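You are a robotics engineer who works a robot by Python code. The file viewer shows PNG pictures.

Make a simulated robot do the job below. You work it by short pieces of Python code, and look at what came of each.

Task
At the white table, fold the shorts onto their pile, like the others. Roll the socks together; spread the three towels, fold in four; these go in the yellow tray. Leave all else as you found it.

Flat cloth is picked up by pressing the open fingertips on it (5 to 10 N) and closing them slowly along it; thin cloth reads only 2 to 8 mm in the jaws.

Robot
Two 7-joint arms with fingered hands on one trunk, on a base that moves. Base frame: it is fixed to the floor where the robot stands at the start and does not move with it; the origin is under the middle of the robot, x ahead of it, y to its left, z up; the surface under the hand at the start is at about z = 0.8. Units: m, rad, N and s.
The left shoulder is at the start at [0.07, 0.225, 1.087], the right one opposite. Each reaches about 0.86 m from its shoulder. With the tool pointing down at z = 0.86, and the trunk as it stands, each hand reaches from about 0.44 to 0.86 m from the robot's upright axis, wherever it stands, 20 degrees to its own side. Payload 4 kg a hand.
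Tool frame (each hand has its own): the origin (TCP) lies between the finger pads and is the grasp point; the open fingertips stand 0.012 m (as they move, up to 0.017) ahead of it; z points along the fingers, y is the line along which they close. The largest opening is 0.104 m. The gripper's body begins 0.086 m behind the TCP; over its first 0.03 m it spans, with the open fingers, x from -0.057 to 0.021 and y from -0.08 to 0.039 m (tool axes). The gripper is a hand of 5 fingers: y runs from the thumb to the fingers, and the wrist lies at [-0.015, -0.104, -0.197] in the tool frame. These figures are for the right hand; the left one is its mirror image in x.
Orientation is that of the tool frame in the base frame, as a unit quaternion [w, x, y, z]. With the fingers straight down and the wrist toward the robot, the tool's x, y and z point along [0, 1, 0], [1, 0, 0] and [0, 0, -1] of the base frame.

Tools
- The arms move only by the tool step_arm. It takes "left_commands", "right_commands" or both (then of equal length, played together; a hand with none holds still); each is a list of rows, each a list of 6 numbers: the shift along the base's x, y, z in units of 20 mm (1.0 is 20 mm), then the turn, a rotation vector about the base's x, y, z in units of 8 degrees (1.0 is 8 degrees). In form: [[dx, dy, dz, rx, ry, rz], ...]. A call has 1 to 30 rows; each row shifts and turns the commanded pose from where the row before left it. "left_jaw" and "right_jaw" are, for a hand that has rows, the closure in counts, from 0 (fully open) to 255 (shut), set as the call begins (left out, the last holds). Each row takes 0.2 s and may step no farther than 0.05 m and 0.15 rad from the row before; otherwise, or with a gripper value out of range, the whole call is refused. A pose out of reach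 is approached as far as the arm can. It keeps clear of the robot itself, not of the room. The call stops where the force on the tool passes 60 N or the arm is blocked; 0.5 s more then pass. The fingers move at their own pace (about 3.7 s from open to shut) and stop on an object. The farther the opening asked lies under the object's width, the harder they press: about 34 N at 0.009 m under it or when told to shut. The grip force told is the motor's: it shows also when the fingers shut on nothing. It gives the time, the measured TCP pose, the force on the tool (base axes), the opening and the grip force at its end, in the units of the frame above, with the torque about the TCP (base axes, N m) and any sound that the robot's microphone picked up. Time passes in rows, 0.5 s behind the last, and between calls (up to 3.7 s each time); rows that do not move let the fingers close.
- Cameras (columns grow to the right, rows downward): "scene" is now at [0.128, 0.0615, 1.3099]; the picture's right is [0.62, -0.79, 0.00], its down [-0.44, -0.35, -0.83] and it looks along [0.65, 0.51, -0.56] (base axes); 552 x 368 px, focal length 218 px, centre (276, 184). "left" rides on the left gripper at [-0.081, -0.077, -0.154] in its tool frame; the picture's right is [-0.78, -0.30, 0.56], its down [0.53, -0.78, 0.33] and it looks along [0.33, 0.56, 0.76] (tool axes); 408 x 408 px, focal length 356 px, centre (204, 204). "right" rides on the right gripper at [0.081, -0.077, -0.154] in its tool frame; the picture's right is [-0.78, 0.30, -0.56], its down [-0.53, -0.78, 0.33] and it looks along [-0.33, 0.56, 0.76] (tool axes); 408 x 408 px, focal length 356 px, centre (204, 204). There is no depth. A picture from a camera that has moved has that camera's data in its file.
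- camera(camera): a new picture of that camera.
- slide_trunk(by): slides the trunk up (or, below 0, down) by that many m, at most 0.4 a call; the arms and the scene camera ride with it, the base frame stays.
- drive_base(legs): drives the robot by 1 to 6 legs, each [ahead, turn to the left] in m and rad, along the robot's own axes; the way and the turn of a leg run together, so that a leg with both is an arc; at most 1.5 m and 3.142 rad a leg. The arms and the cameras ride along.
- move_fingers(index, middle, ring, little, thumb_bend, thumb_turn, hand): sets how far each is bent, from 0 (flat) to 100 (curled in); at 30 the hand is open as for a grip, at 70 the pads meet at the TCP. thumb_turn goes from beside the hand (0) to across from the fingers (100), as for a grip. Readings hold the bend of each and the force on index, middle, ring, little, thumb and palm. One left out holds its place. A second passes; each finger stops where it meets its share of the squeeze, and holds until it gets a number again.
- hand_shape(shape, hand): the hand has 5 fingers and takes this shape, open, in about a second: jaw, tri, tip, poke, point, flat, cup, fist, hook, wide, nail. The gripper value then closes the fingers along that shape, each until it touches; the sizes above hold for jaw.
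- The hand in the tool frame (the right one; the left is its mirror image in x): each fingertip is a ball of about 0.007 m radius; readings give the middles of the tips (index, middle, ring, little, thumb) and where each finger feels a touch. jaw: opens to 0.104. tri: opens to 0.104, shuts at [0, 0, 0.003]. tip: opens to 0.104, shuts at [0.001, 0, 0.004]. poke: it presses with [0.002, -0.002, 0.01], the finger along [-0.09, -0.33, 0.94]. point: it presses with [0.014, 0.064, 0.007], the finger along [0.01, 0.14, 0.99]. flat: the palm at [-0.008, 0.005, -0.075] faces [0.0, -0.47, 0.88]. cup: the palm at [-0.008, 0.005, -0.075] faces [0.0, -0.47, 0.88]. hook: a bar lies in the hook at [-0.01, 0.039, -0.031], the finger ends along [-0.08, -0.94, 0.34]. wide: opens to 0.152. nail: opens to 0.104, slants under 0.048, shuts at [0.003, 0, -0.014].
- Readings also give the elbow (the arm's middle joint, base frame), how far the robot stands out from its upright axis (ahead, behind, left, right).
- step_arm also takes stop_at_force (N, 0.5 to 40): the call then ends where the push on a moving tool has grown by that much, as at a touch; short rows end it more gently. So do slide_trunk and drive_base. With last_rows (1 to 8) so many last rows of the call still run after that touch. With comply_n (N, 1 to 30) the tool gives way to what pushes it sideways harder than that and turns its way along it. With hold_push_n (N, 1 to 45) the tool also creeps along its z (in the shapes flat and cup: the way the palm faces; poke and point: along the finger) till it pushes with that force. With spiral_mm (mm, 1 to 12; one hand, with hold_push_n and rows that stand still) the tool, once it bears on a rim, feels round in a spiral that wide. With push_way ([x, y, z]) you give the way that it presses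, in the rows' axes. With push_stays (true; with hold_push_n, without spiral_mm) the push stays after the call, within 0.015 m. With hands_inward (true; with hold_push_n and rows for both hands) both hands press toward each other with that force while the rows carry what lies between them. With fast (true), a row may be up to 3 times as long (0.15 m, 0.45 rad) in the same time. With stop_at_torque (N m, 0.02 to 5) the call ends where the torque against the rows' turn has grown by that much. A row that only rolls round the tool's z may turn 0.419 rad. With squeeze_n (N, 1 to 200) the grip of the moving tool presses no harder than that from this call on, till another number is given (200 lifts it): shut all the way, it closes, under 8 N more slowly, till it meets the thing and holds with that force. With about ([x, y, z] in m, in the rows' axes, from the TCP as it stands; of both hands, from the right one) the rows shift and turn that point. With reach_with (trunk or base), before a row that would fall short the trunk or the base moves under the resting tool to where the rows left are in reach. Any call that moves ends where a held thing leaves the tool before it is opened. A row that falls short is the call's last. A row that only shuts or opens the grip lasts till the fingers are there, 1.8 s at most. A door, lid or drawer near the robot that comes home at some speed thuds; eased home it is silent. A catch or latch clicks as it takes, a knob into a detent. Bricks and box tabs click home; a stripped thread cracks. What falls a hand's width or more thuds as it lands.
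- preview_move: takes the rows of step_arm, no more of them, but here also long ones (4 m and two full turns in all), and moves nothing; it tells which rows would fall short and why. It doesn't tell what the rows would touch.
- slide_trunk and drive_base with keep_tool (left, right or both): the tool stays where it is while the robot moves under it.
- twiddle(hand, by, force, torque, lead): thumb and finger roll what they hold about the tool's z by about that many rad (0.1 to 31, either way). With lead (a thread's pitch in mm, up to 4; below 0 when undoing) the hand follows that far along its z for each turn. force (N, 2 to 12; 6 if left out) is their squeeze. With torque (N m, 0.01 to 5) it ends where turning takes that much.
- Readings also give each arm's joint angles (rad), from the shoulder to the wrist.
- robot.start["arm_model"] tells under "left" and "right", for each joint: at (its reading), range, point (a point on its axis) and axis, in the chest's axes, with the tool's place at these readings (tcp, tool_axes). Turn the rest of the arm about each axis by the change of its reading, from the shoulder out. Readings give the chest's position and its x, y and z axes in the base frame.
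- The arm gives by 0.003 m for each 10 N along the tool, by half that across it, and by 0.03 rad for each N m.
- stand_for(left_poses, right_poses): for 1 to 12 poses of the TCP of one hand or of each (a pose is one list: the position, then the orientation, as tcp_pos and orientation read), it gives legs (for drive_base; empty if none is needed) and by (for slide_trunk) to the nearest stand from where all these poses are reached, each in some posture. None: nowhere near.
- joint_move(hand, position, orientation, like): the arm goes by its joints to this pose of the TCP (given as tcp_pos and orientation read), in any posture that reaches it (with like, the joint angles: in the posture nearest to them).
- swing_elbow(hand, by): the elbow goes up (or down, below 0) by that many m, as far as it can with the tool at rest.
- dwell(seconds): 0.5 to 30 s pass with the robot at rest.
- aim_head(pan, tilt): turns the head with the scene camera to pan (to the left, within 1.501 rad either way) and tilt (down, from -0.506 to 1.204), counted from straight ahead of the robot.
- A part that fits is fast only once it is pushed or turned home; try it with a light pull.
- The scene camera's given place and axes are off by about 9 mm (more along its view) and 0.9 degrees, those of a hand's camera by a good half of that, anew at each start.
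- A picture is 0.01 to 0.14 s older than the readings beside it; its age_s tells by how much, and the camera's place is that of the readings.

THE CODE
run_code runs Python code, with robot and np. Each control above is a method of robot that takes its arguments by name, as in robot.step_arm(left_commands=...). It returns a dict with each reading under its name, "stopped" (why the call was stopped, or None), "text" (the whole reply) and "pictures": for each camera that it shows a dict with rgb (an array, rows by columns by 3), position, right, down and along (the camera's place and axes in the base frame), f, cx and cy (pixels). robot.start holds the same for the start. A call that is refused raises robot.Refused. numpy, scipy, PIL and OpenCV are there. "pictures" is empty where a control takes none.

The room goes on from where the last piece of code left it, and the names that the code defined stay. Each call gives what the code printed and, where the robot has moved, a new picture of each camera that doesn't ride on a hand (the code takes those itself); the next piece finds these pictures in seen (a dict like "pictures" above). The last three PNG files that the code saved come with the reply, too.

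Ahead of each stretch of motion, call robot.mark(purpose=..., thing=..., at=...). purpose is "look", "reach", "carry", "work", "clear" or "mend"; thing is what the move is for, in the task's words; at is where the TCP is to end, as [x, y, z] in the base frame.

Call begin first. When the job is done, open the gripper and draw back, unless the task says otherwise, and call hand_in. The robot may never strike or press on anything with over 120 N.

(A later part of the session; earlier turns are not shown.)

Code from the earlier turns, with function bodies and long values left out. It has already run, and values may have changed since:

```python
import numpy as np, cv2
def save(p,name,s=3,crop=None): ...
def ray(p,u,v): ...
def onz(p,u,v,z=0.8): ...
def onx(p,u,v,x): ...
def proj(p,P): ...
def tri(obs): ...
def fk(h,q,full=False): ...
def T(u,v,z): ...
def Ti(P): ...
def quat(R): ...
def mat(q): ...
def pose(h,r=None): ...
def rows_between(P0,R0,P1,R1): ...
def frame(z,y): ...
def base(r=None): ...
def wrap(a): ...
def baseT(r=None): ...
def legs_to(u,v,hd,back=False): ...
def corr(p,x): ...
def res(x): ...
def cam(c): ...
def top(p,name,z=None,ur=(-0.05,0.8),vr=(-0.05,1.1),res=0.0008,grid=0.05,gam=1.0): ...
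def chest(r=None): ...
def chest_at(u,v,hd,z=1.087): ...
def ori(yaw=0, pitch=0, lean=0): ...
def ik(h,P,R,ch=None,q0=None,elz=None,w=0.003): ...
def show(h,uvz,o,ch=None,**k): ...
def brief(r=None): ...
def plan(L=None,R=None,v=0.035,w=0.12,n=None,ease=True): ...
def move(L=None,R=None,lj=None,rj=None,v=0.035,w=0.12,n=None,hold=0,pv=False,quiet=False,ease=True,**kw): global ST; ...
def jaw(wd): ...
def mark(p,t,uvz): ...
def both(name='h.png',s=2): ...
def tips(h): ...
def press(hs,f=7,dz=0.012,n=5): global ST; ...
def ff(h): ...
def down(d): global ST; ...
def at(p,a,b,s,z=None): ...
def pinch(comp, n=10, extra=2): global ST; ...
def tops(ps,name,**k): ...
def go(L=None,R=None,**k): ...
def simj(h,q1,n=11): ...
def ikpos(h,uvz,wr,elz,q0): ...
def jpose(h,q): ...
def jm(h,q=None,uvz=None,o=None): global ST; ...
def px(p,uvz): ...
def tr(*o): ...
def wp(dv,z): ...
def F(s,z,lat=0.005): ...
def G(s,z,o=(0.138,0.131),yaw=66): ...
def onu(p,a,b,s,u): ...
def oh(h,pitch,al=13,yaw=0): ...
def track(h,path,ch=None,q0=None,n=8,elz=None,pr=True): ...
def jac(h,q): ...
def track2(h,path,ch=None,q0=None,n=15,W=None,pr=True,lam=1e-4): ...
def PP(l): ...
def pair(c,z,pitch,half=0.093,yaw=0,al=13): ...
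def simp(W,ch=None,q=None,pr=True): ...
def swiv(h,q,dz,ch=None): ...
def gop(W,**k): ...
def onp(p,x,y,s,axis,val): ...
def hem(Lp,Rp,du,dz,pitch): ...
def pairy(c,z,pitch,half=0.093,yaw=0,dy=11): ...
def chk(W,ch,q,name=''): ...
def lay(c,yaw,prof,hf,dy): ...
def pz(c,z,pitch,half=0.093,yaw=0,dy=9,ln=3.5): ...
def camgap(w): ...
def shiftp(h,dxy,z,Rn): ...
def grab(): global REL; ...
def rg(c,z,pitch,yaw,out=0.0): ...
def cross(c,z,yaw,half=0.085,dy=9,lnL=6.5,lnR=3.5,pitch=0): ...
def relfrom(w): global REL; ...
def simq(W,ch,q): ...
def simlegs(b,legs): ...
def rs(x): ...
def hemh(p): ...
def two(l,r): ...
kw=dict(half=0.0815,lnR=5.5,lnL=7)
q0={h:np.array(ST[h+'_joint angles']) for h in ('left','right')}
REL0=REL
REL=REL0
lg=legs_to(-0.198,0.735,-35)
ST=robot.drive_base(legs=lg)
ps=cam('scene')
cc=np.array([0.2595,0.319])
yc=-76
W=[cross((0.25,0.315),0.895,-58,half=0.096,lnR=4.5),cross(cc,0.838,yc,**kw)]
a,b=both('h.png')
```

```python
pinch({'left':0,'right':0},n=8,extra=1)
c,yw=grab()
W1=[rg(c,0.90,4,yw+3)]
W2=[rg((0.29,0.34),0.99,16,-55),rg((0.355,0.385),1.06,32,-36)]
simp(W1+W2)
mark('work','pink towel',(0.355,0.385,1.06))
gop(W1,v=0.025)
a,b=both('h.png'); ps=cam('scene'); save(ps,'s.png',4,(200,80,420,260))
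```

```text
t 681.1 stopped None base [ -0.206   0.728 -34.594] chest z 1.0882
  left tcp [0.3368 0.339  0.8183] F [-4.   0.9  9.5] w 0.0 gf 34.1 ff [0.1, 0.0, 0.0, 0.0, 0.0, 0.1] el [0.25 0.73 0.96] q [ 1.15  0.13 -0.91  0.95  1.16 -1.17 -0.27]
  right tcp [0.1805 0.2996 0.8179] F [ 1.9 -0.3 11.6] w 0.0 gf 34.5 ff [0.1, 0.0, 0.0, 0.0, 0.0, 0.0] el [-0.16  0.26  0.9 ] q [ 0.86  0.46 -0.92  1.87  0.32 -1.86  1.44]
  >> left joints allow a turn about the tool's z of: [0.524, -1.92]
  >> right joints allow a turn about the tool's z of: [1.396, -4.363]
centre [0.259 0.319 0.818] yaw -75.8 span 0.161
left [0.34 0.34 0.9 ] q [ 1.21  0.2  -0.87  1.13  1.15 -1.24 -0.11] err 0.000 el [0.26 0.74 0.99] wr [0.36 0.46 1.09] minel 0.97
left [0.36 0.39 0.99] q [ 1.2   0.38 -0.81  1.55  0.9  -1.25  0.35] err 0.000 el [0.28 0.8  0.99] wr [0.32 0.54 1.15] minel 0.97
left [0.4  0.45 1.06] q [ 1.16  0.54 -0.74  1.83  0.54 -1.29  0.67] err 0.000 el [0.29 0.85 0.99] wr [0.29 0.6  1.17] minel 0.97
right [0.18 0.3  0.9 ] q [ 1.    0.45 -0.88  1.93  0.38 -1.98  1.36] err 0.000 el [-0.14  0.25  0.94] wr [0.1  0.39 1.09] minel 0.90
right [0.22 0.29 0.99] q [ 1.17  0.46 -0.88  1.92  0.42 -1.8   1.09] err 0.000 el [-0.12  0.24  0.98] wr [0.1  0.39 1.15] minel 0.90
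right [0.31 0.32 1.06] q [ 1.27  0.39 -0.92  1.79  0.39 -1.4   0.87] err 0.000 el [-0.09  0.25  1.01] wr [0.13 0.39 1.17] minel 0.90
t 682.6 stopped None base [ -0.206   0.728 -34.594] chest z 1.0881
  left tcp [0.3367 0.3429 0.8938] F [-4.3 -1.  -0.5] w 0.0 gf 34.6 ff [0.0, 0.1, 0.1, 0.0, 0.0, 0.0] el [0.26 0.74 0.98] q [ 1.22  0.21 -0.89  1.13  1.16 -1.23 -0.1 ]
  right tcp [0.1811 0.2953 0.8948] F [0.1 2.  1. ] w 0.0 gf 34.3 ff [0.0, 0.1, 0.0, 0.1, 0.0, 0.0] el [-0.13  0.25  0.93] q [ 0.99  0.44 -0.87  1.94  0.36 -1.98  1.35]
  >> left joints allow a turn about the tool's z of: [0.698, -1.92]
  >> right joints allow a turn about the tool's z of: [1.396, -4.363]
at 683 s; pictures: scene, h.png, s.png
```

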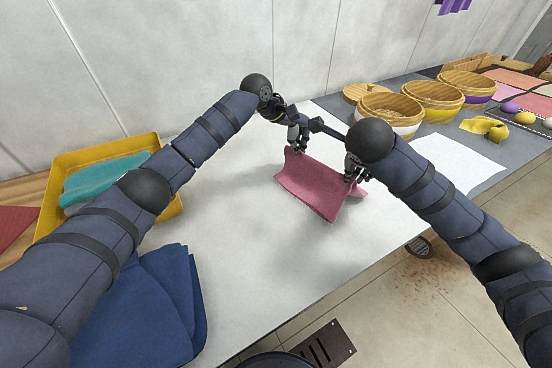

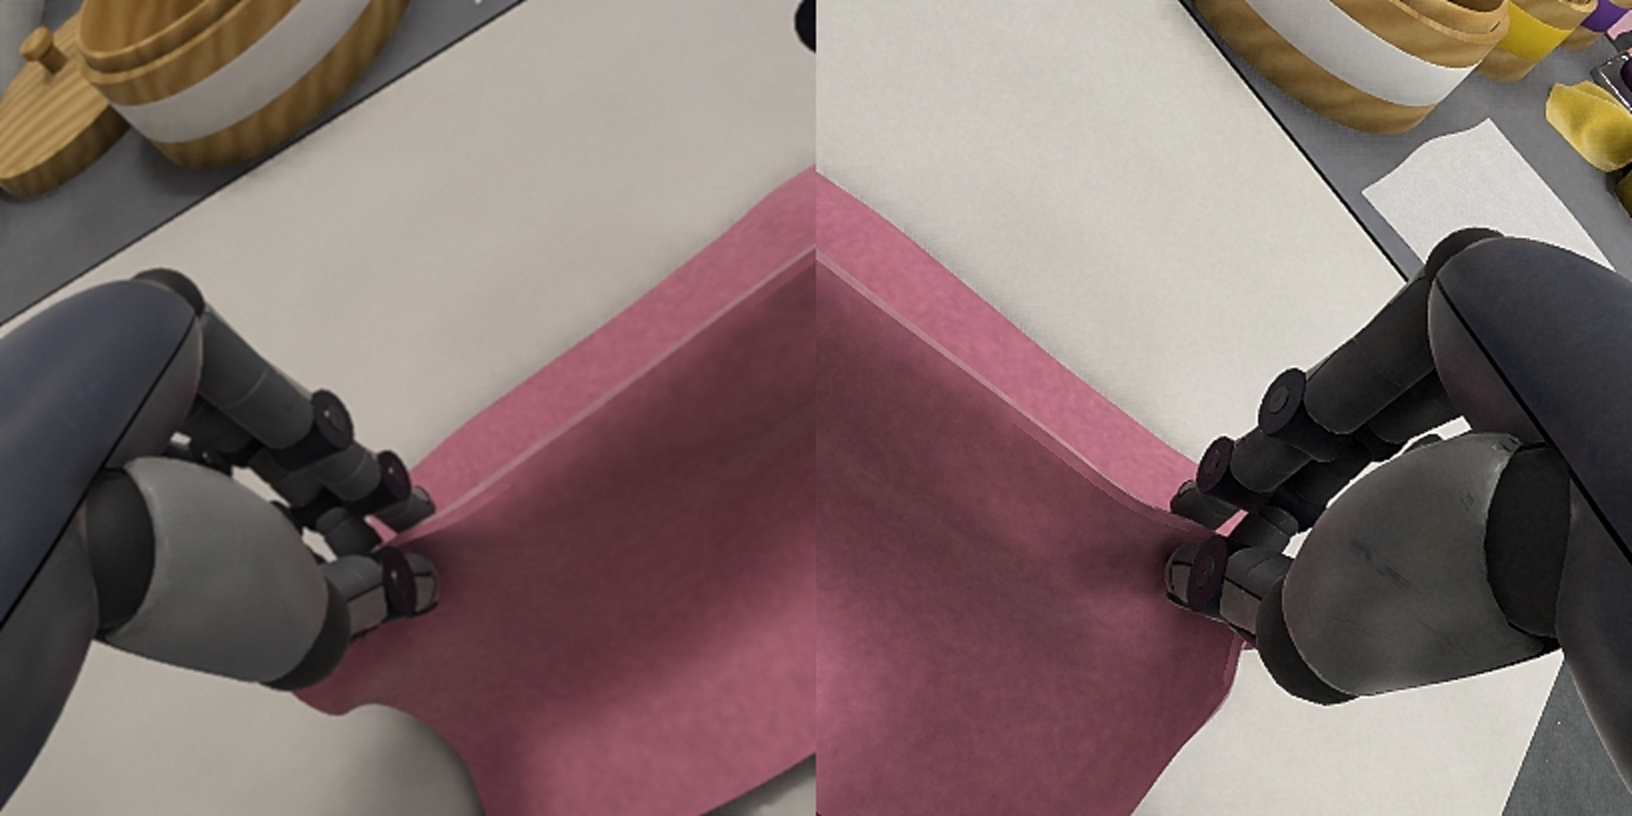

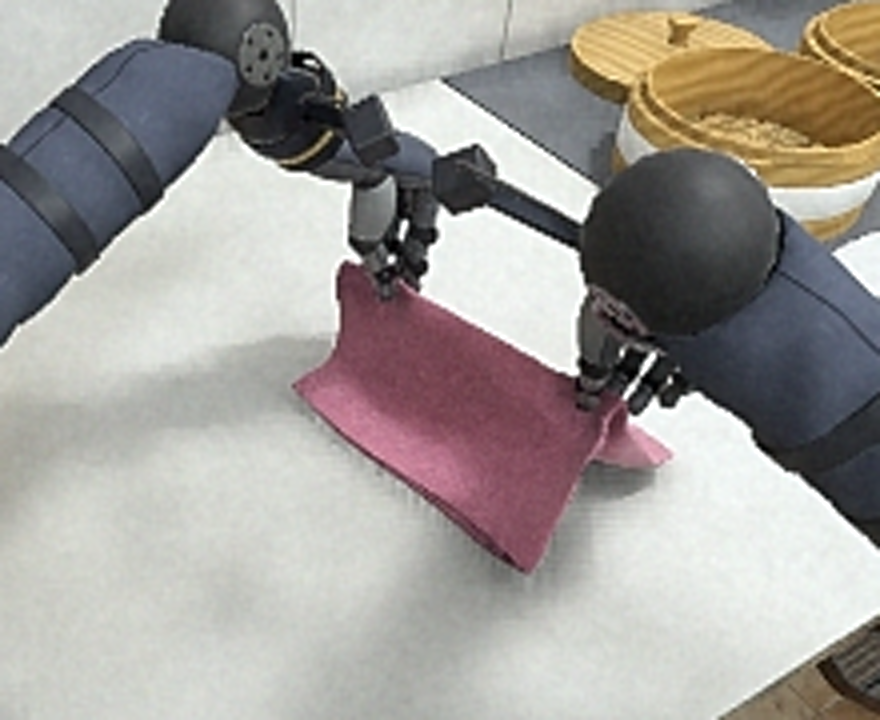

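```python
psA=ps
gop(W2,v=0.028)
psB=cam('scene')
mark('carry','pink towel',(0.51,0.845,0.90))
hd=baseT()[2]
ST=robot.drive_base(legs=[[0.015,float(np.radians(6-hd))]]); brief()
a,b=both('h.png'); ps=cam('scene'); save(ps,'s.png',5,(180,30,380,220)); save(psA,'sA.png',6,(20,120,200,260))
```

```text
t 684.9 stopped None base [ -0.206   0.728 -34.594] chest z 1.0881
  left tcp [0.4037 0.4503 1.0602] F [-2.6 -2.1  0.6] w 0.0 gf 33.8 ff [0.1, 0.0, 0.0, 0.1, 0.0, 0.0] el [0.29 0.85 0.99] q [ 1.17  0.55 -0.75  1.84  0.54 -1.29  0.68]
  right tcp [0.3079 0.3196 1.059 ] F [2.  2.8 2.4] w 0.0 gf 34.0 ff [0.0, 0.1, 0.0, 0.0, 0.0, 0.1] el [-0.09  0.24  1.  ] q [ 1.27  0.39 -0.92  1.8   0.39 -1.42  0.87]
  >> left joints allow a turn about the tool's z of: [3.316, -2.269]
  >> right joints allow a turn about the tool's z of: [0.873, -3.491]
t 688.2 stopped None base [-0.192  0.726  5.571] chest z 1.0881
  left tcp [0.4542 0.906  1.0599] F [-1.1 -2.3  0.3] w 0.0 gf 33.3 ff [0.0, 0.0, 0.1, 0.1, 0.0, 0.1] el [0.11 1.14 0.99] q [ 1.17  0.55 -0.75  1.84  0.54 -1.29  0.68]
  right tcp [0.4656 0.7453 1.0596] F [-2.4  4.2  3. ] w 0.0 gf 33.5 ff [0.0, 0.1, 0.0, 0.1, 0.0, 0.1] el [0.21 0.43 1.  ] q [ 1.27  0.39 -0.92  1.8   0.38 -1.41  0.87]
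at 689 s; pictures: scene, h.png, s.png, sA.png
```

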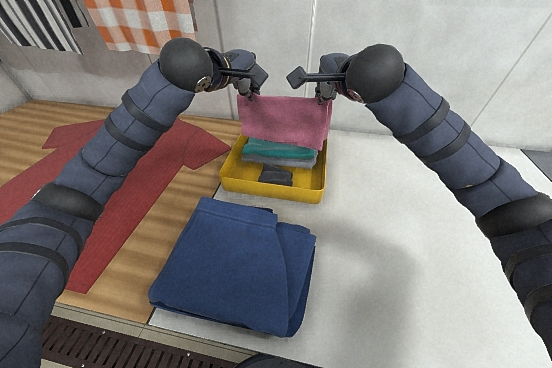

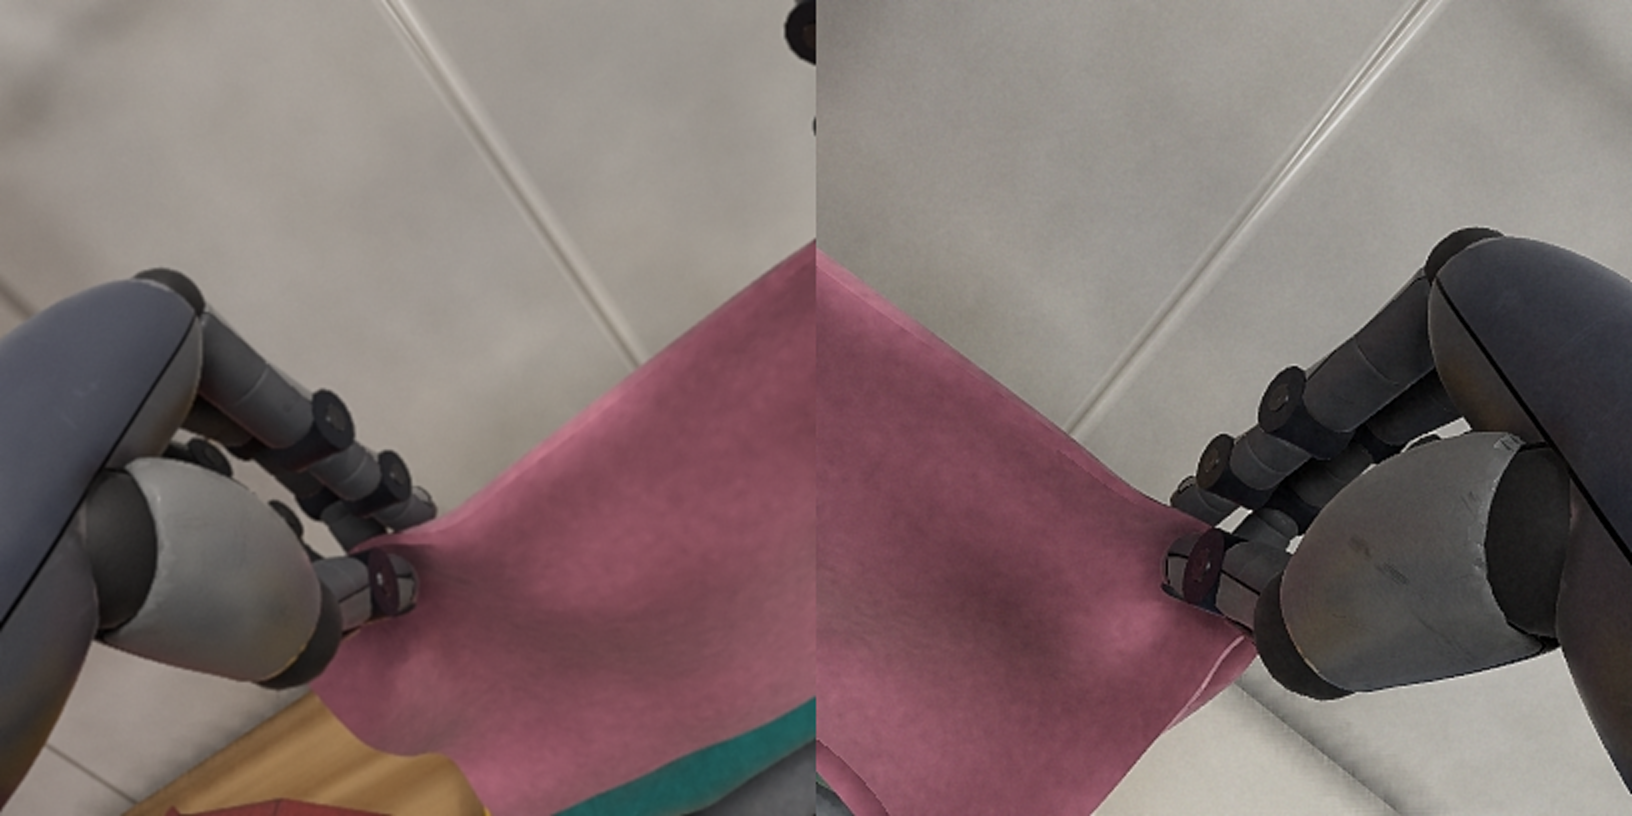

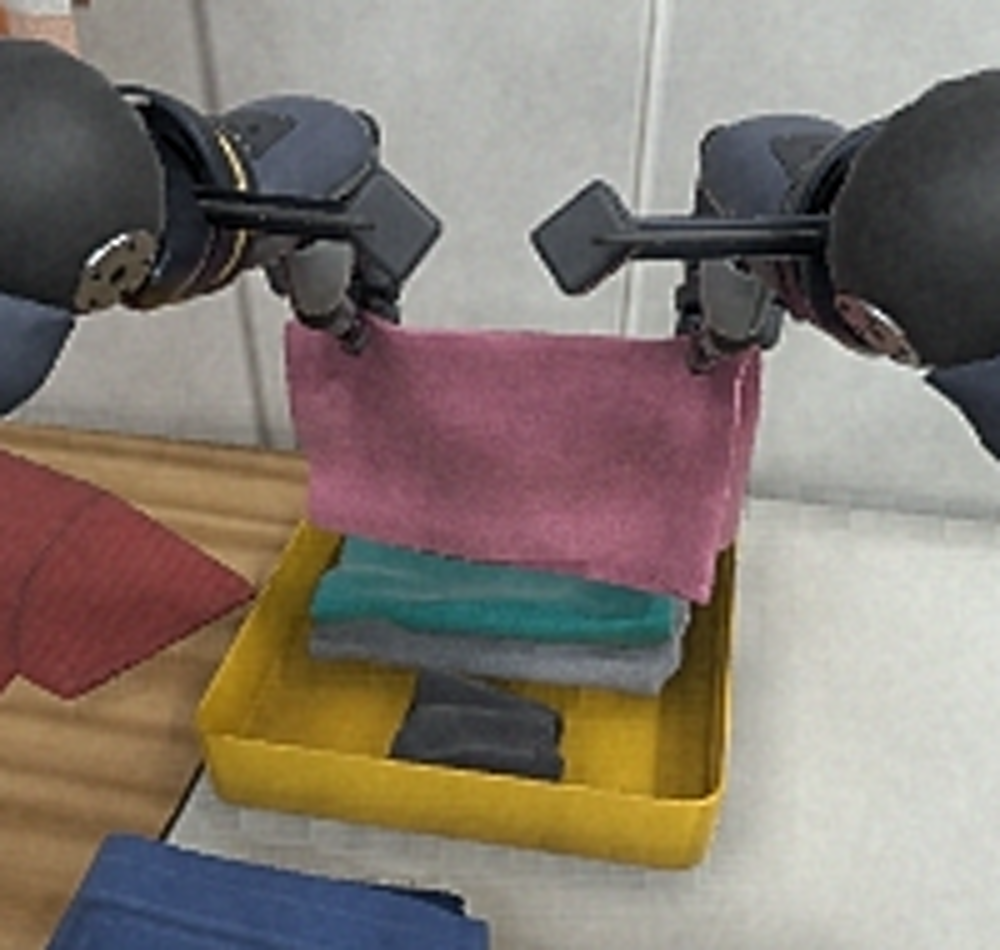

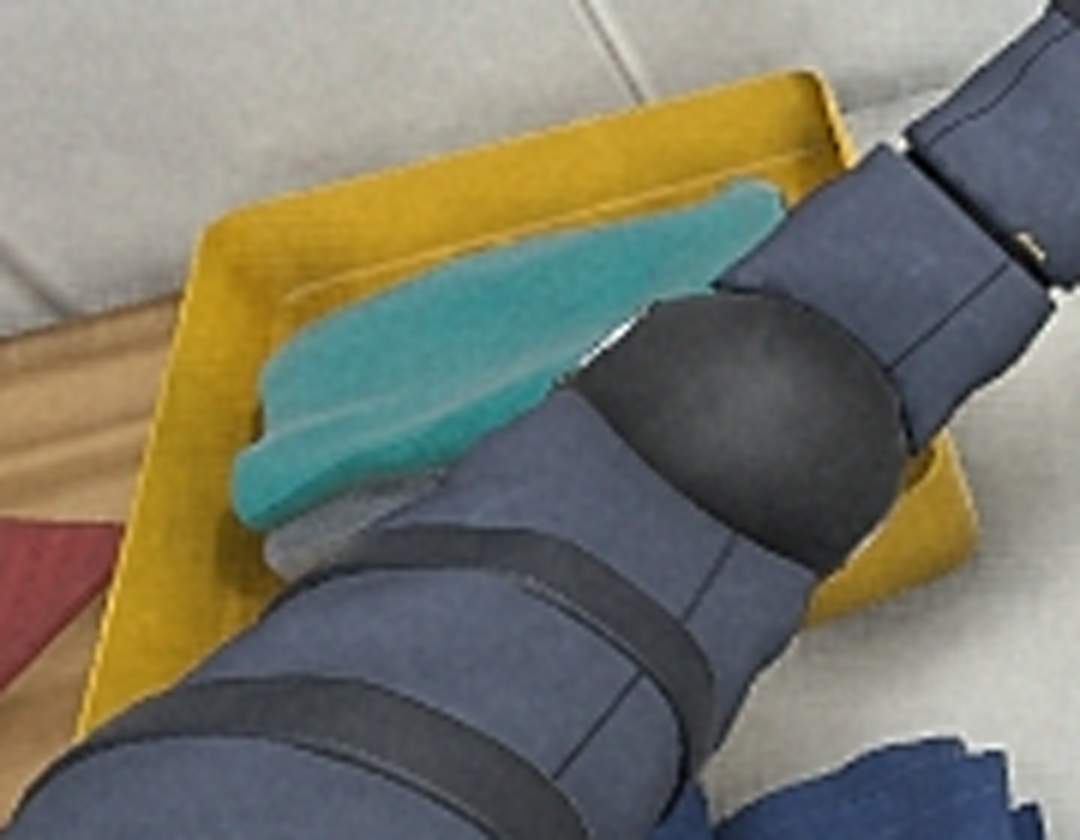

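```python
for x,y in [(310,520),(520,563),(708,603),(288,325),(760,350)]:
    print(onp(ps,x+180*5,y+30*5,5,0,0.46))
print(tr((ps,312/5+180,610/5+30,1),(psA,235/6+20,480/6+120,1)))
vs=0.844
WC=[rg((0.55,vs-0.004),1.052,40,1),rg((0.640,vs),1.032,46,0)]
WD=[rg((u,vs),z,p,0) for u,z,p in [(0.612,1.006,46),(0.576,0.968,45),(0.536,0.927,43),(0.510,0.901,42)]]
WB=[rg((0.502,vs),0.903,42,0),rg((0.470,vs),0.918,40,0),rg((0.44,vs),0.96,34,0,0.006),pairy((0.33,0.83),1.02,20,0.12,3,9)]
q=simp(WC+WD+WB)
```

```text
[0.46  0.954 0.935]
[0.46  0.831 0.922]
[0.46  0.723 0.909]
[0.46  0.952 1.048]
[0.46  0.721 1.056]
(array([0.481, 0.963, 0.863]), np.float64(3.4))
left [0.55 0.92 1.05] q [ 1.18  0.47 -0.78  1.49  0.53 -0.89  0.5 ] err 0.000 el [0.12 1.12 0.99] wr [0.35 0.97 1.14] minel 0.99
left [0.64 0.92 1.03] q [ 1.26  0.31 -0.83  1.01  0.59 -0.51  0.31] err 0.000 el [0.15 1.07 1.01] wr [0.43 0.98 1.1 ] minel 0.99
left [0.61 0.92 1.01] q [ 1.15  0.37 -0.79  1.19  0.47 -0.55  0.4 ] err 0.000 el [0.13 1.09 0.97] wr [0.41 0.98 1.07] minel 0.97
left [0.58 0.92 0.97] q [ 1.    0.43 -0.75  1.38  0.37 -0.6   0.48] err 0.000 el [0.11 1.11 0.94] wr [0.37 0.98 1.04] minel 0.94
left [0.54 0.92 0.93] q [ 0.86  0.49 -0.72  1.54  0.3  -0.65  0.54] err 0.000 el [0.08 1.12 0.91] wr [0.33 0.98 1.  ] minel 0.91
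left [0.51 0.92 0.9 ] q [ 0.77  0.52 -0.7   1.63  0.25 -0.66  0.58] err 0.000 el [0.05 1.13 0.89] wr [0.31 0.98 0.98] minel 0.89
left [0.5  0.92 0.9 ] q [ 0.75  0.53 -0.7   1.67  0.24 -0.68  0.59] err 0.000 el [0.05 1.13 0.89] wr [0.3  0.98 0.98] minel 0.89
left [0.47 0.92 0.92] q [ 0.74  0.59 -0.68  1.81  0.28 -0.8   0.61] err 0.000 el [0.04 1.15 0.89] wr [0.27 0.98 1.  ] minel 0.89
left [0.44 0.93 0.96] q [ 0.84  0.65 -0.67  1.92  0.47 -1.03  0.6 ] err 0.000 el [0.05 1.17 0.92] wr [0.25 0.99 1.07] minel 0.89
left [0.32 0.95 1.02] q [ 1.04  0.73 -0.61  2.23  0.71 -1.66  0.73] err 0.000 el [0.06 1.19 0.97] wr [0.16 0.97 1.17] minel 0.89
right [0.55 0.76 1.05] q [ 1.27  0.3  -0.97  1.5   0.18 -1.14  0.89] err 0.000 el [0.21 0.46 1.  ] wr [0.35 0.71 1.14] minel 1.00
right [0.64 0.76 1.03] q [ 1.3   0.17 -0.99  1.07  0.02 -0.79  0.94] err 0.000 el [0.22 0.5  1.01] wr [0.43 0.71 1.1 ] minel 1.00
right [0.61 0.76 1.01] q [ 1.21  0.22 -1.    1.23 -0.05 -0.86  0.99] err 0.000 el [0.21 0.48 0.98] wr [0.4  0.71 1.07] minel 0.98
right [0.58 0.76 0.97] q [ 1.11  0.27 -1.01  1.4  -0.11 -0.94  1.04] err 0.000 el [0.2  0.47 0.95] wr [0.37 0.71 1.04] minel 0.95
right [0.54 0.76 0.93] q [ 1.    0.31 -1.03  1.55 -0.16 -1.03  1.08] err 0.000 el [0.18 0.45 0.93] wr [0.33 0.71 1.  ] minel 0.93
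right [0.51 0.76 0.9 ] q [ 0.94  0.33 -1.05  1.63 -0.21 -1.07  1.12] err 0.000 el [0.17 0.44 0.91] wr [0.31 0.71 0.98] minel 0.91
right [0.5  0.76 0.9 ] q [ 0.93  0.34 -1.05  1.66 -0.21 -1.09  1.11] err 0.000 el [0.17 0.44 0.91] wr [0.3  0.71 0.98] minel 0.91
right [0.47 0.76 0.92] q [ 0.93  0.36 -1.04  1.79 -0.15 -1.22  1.07] err 0.000 el [0.17 0.44 0.91] wr [0.27 0.71 1.  ] minel 0.91
right [0.44 0.76 0.96] q [ 1.01  0.36 -0.98  1.91  0.05 -1.42  0.99] err 0.000 el [0.18 0.44 0.93] wr [0.25 0.71 1.07] minel 0.91
right [0.34 0.71 1.02] q [ 1.14  0.37 -0.81  2.18  0.43 -1.94  0.9 ] err 0.000 el [0.2  0.43 0.97] wr [0.18 0.67 1.17] minel 0.91
at 689 s; pictures: none, as the robot has not moved
```

```python
mark('carry','pink towel',(0.51,vs,0.90))
gop(WC,v=0.026,hold=1)
a,b=both('h.png'); ps=cam('scene'); save(ps,'s.png',5,(180,30,380,220))
```

```text
t 691.8 stopped None base [-0.192  0.726  5.571] chest z 1.0874
  left tcp [0.6398 0.9242 1.0322] F [-1.4 -2.7  1.6] w 0.0 gf 34.1 ff [0.0, 0.0, 0.1, 0.0, 0.0, 0.0] el [0.15 1.07 1.  ] q [ 1.26  0.3  -0.8   1.01  0.58 -0.52  0.29]
  right tcp [0.64   0.7637 1.0317] F [-1.5  2.7  0.7] w 0.0 gf 33.8 ff [0.1, 0.0, 0.0, 0.0, 0.0, 0.0] el [0.22 0.5  1.  ] q [ 1.29  0.17 -0.97  1.07  0.02 -0.79  0.92]
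  >> left joints allow a turn about the tool's z of: [0.175, -1.571]
  >> right joints allow a turn about the tool's z of: [1.222, -0.524]
at 693 s; pictures: scene, h.png, s.png
```

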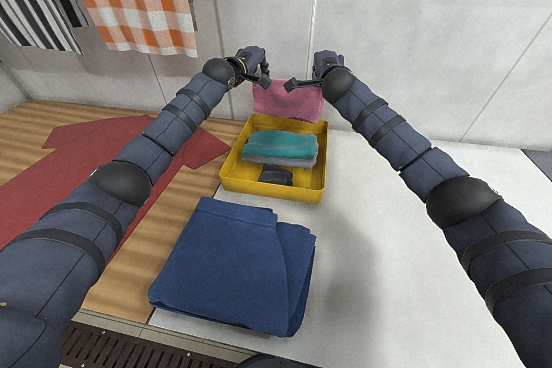

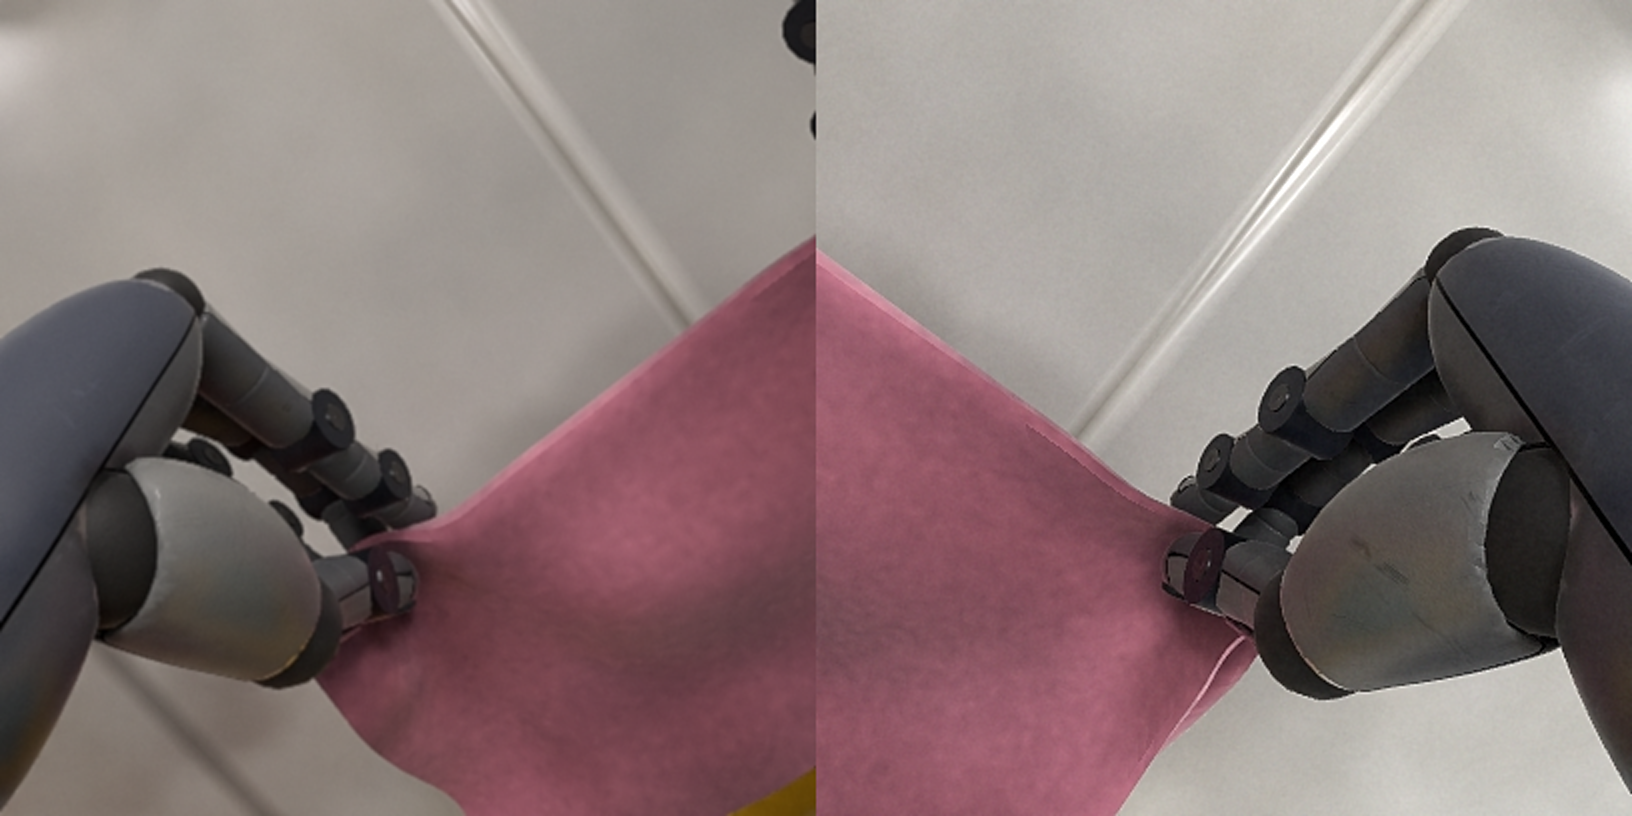

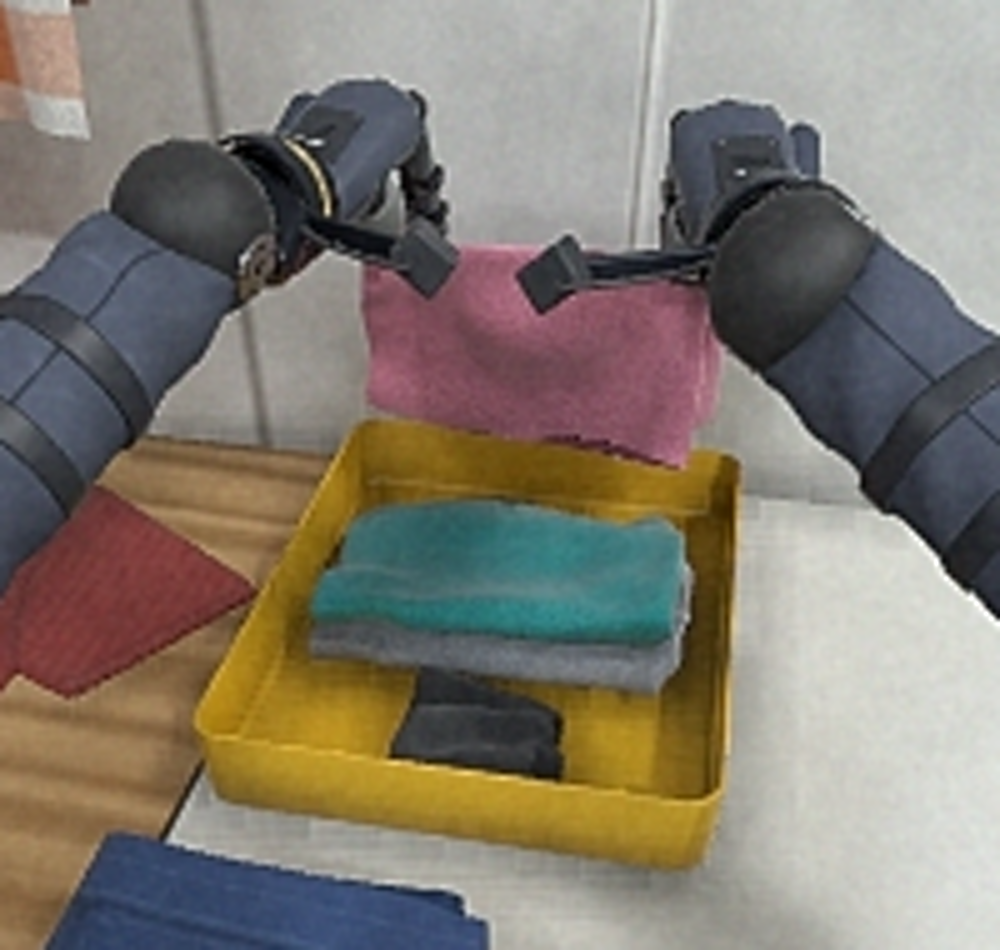

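```python
WD=[rg((u,vs),z,p,0) for u,z,p in [(0.647,0.994,46),(0.612,0.977,46),(0.570,0.951,45),(0.534,0.923,43),(0.509,0.900,42)]]
gop(WD,v=0.018)
a,b=both('h.png'); ps=cam('scene'); save(ps,'s.png',5,(180,50,380,240))
```

```text
t 695.7 stopped None base [-0.192  0.726  5.571] chest z 1.0881
  left tcp [0.5094 0.9251 0.8997] F [ 0.3 -3.3  3.1] w 0.0 gf 34.6 ff [0.0, 0.0, 0.1, 0.0, 0.0, 0.0] el [0.05 1.12 0.88] q [ 0.74  0.5  -0.67  1.64  0.24 -0.66  0.55]
  right tcp [0.509  0.7639 0.9003] F [1.5 5.8 4.7] w 0.0 gf 34.0 ff [0.0, 0.0, 0.1, 0.1, 0.1, 0.0] el [0.17 0.45 0.9 ] q [ 0.92  0.32 -1.03  1.63 -0.22 -1.07  1.1 ]
  >> left joints allow a turn about the tool's z of: [0.524, -1.571]
  >> right joints allow a turn about the tool's z of: [1.571, -1.222]
at 696 s; pictures: scene, h.png, s.png
```

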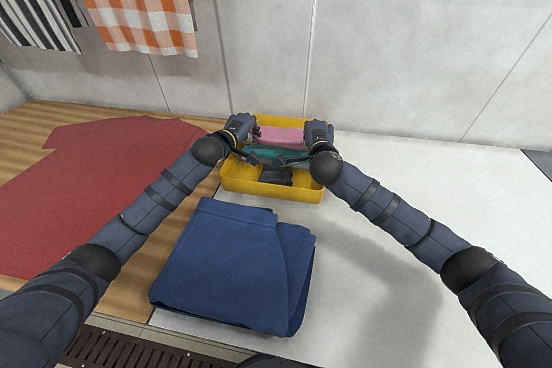

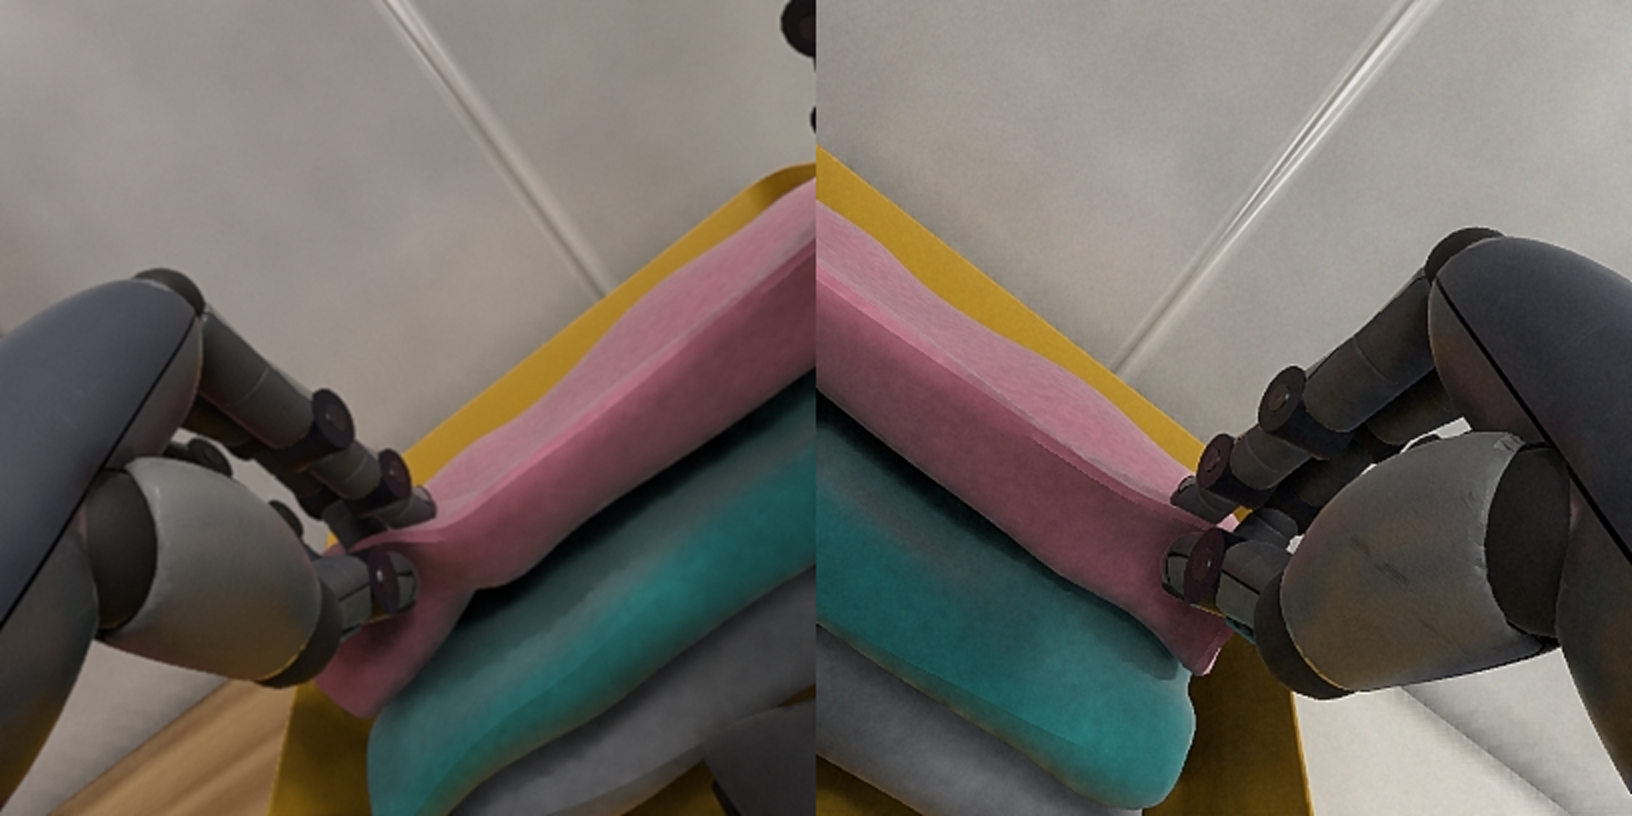

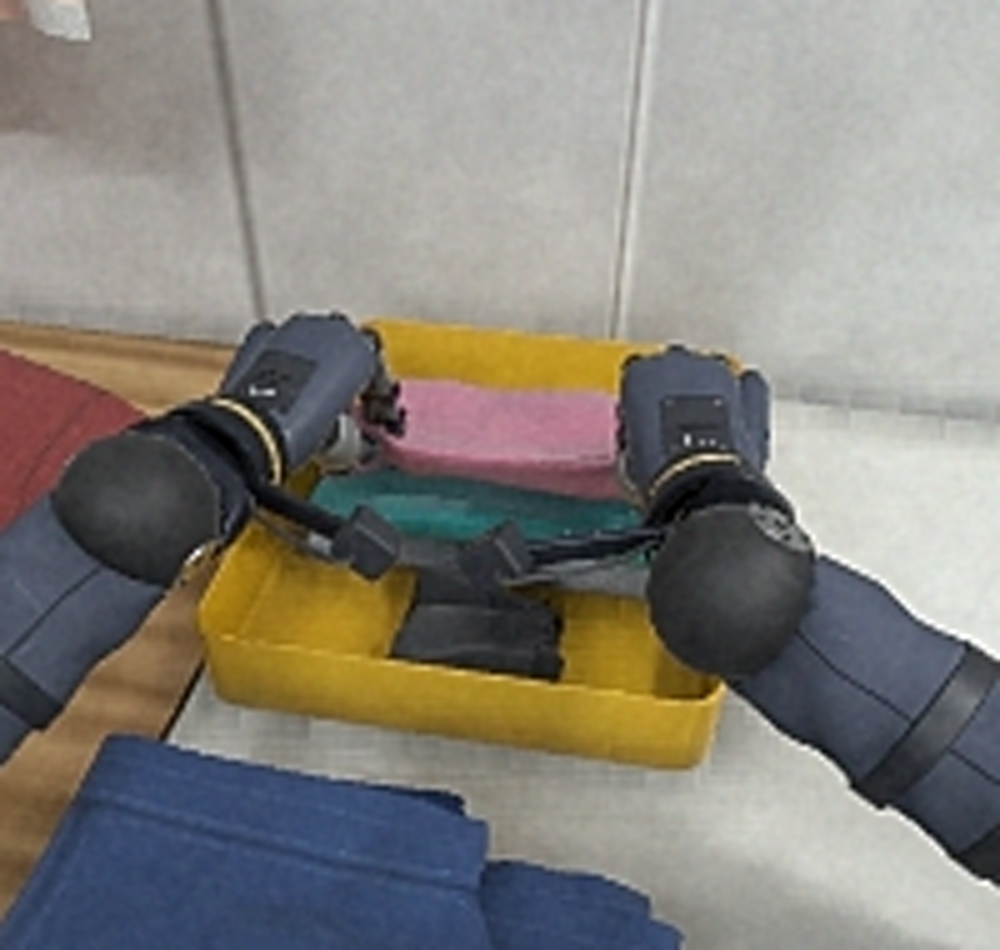

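```python
mark('clear','pink towel',(0.44,vs,0.96))
gop([rg((0.499,vs),0.900,42,0)],lj=jaw(0.035),rj=jaw(0.035),n=5,quiet=True)
gop([rg((0.468,vs),0.917,40,0),rg((0.445,vs),0.96,33,0,0.006)],v=0.025)
a,b=both('h.png'); ps=cam('scene'); save(ps,'s.png',5,(180,50,380,240))
```

```text
t 699.3 stopped None base [-0.192  0.726  5.571] chest z 1.089
  left tcp [0.4444 0.9306 0.96  ] F [-0.6 -1.5  1.7] w 0.036 gf 0.0 ff [0.0, 0.0, 0.0, 0.0, 0.0, 0.0] el [0.05 1.16 0.92] q [ 0.84  0.62 -0.65  1.9   0.49 -1.05  0.56]
  right tcp [0.444  0.758  0.9601] F [-2.4  2.3  2.2] w 0.0357 gf 0.0 ff [0.0, 0.0, 0.1, 0.0, 0.0, 0.0] el [0.18 0.44 0.92] q [ 1.    0.34 -0.95  1.89  0.06 -1.41  0.96]
  >> left joints allow a turn about the tool's z of: [3.491, -1.745]
  >> right joints allow a turn about the tool's z of: [1.222, -4.014]
at 699 s; pictures: scene, h.png, s.png
```

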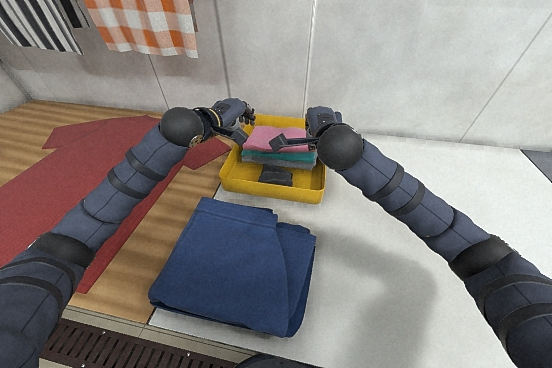

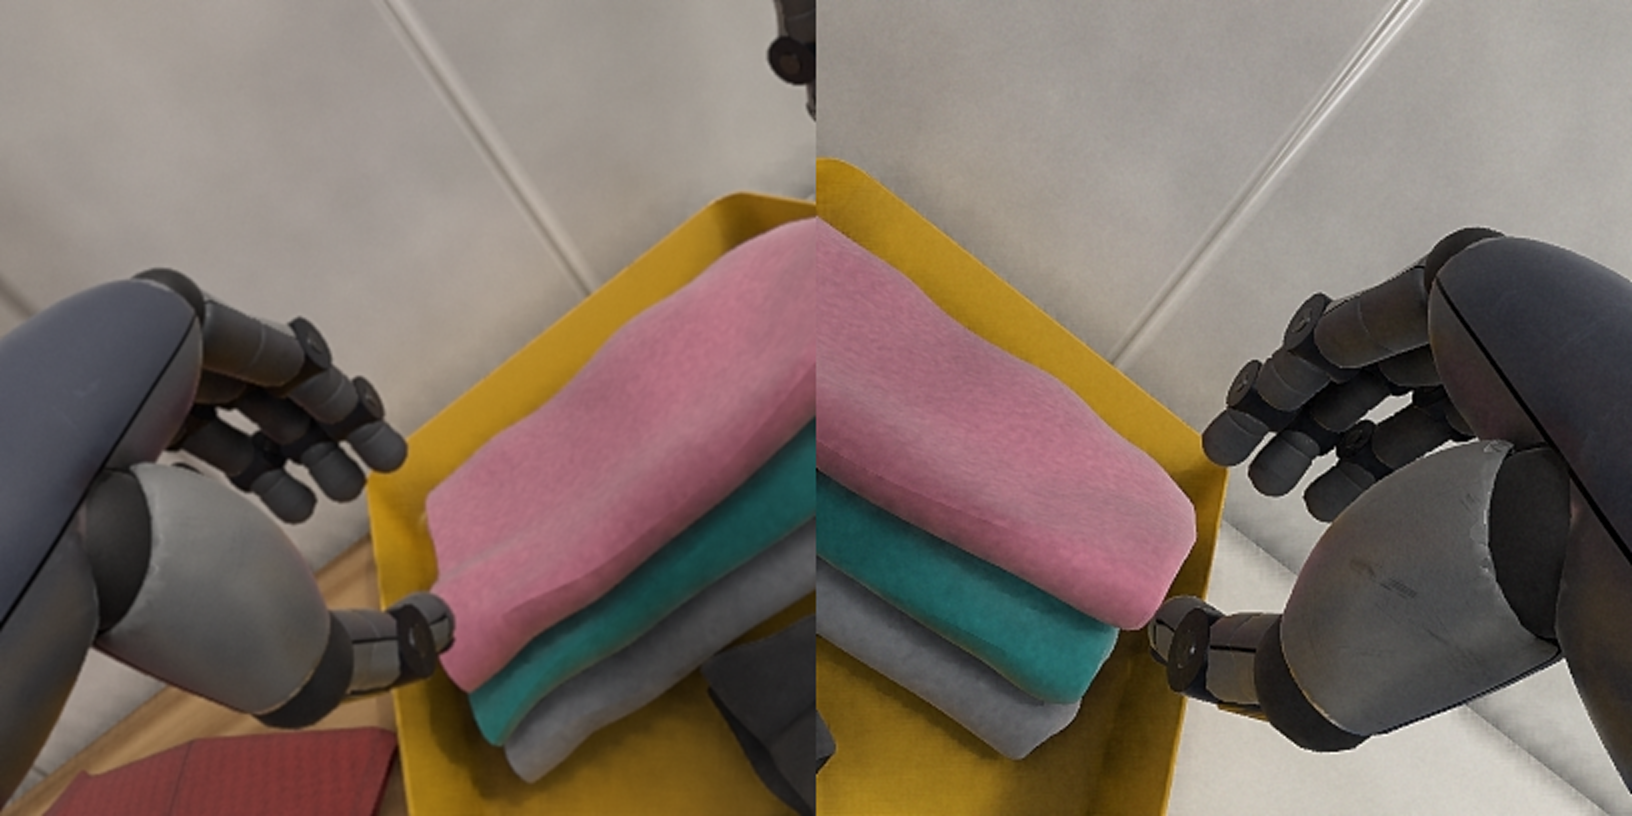

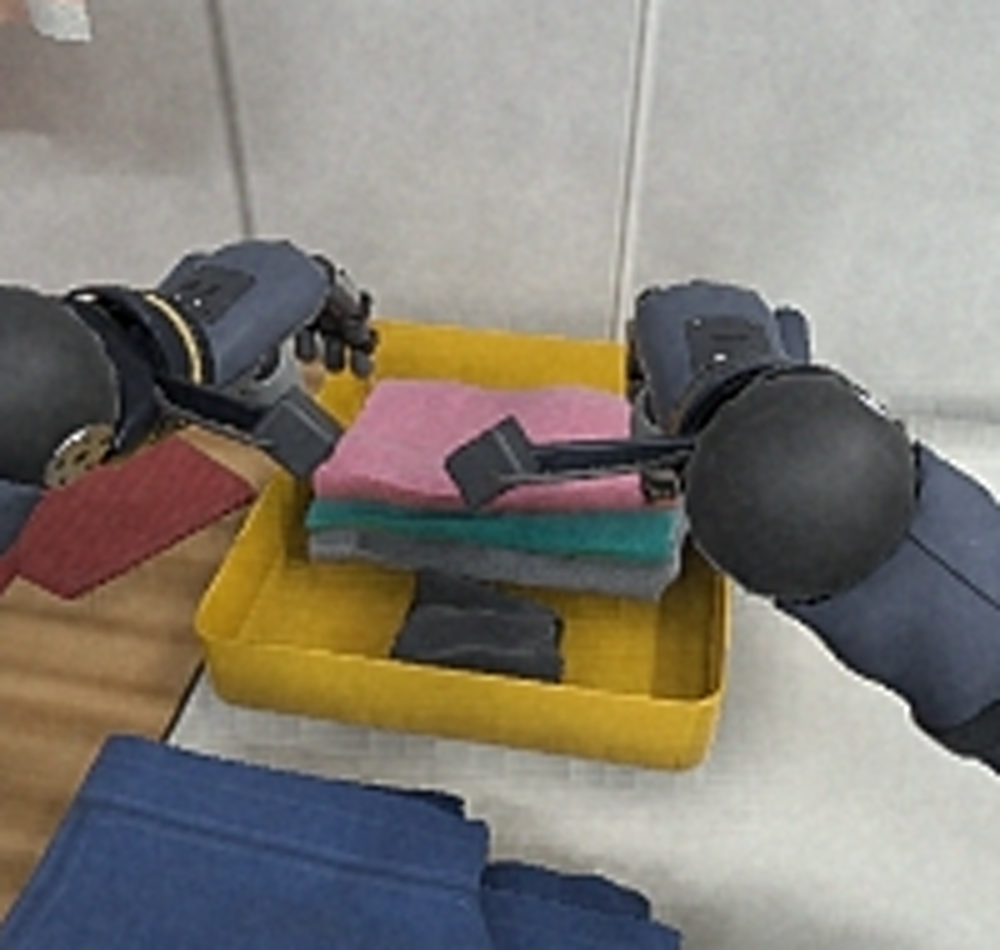

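```python
W=[{'left':((0.36,1.01,1.07),ori(-8,18,3)),'right':((0.39,0.60,1.05),ori(14,20,-3))}]
simp(W)
mark('clear','pink towel',(0.375,0.805,1.06))
gop(W,lj=0,rj=0,hold=4)
a,b=both('h.png'); ps=cam('scene'); save(ps,'s.png',4,(130,90,360,350))
tops([ps,a,b],'t.png',z=0.878,ur=(0.3,0.78),vr=(0.65,1.05),res=0.0008)
```

```text
left [0.36 1.01 1.07] q [ 1.12  0.81 -0.49  1.97  0.98 -1.54  0.53] err 0.000 el [0.05 1.21 1.  ] wr [0.2  1.06 1.22] minel 0.92
right [0.39 0.6  1.05] q [ 1.09  0.71 -0.56  2.09  0.77 -1.62  0.73] err 0.000 el [0.15 0.33 0.99] wr [0.23 0.54 1.2 ] minel 0.93
t 701.6 stopped None base [-0.192  0.726  5.571] chest z 1.0874
  left tcp [0.36   1.0099 1.0696] F [-1.6 -0.9  1. ] w 0.0958 gf 0.1 ff [0.0, 0.0, 0.1, 0.1, 0.1, 0.1] el [0.05 1.21 1.  ] q [ 1.12  0.8  -0.48  1.97  0.97 -1.55  0.54]
  right tcp [0.3906 0.5995 1.0497] F [0.9 1.4 0.8] w 0.1029 gf 0.1 ff [0.1, 0.0, 0.0, 0.0, 0.1, 0.0] el [0.15 0.32 0.98] q [ 1.11  0.72 -0.57  2.09  0.78 -1.62  0.74]
  >> left joints allow a turn about the tool's z of: [3.316, -2.793]
  >> right joints allow a turn about the tool's z of: [2.094, -3.665]
at 704 s; pictures: scene, h.png, s.png, t.png
```

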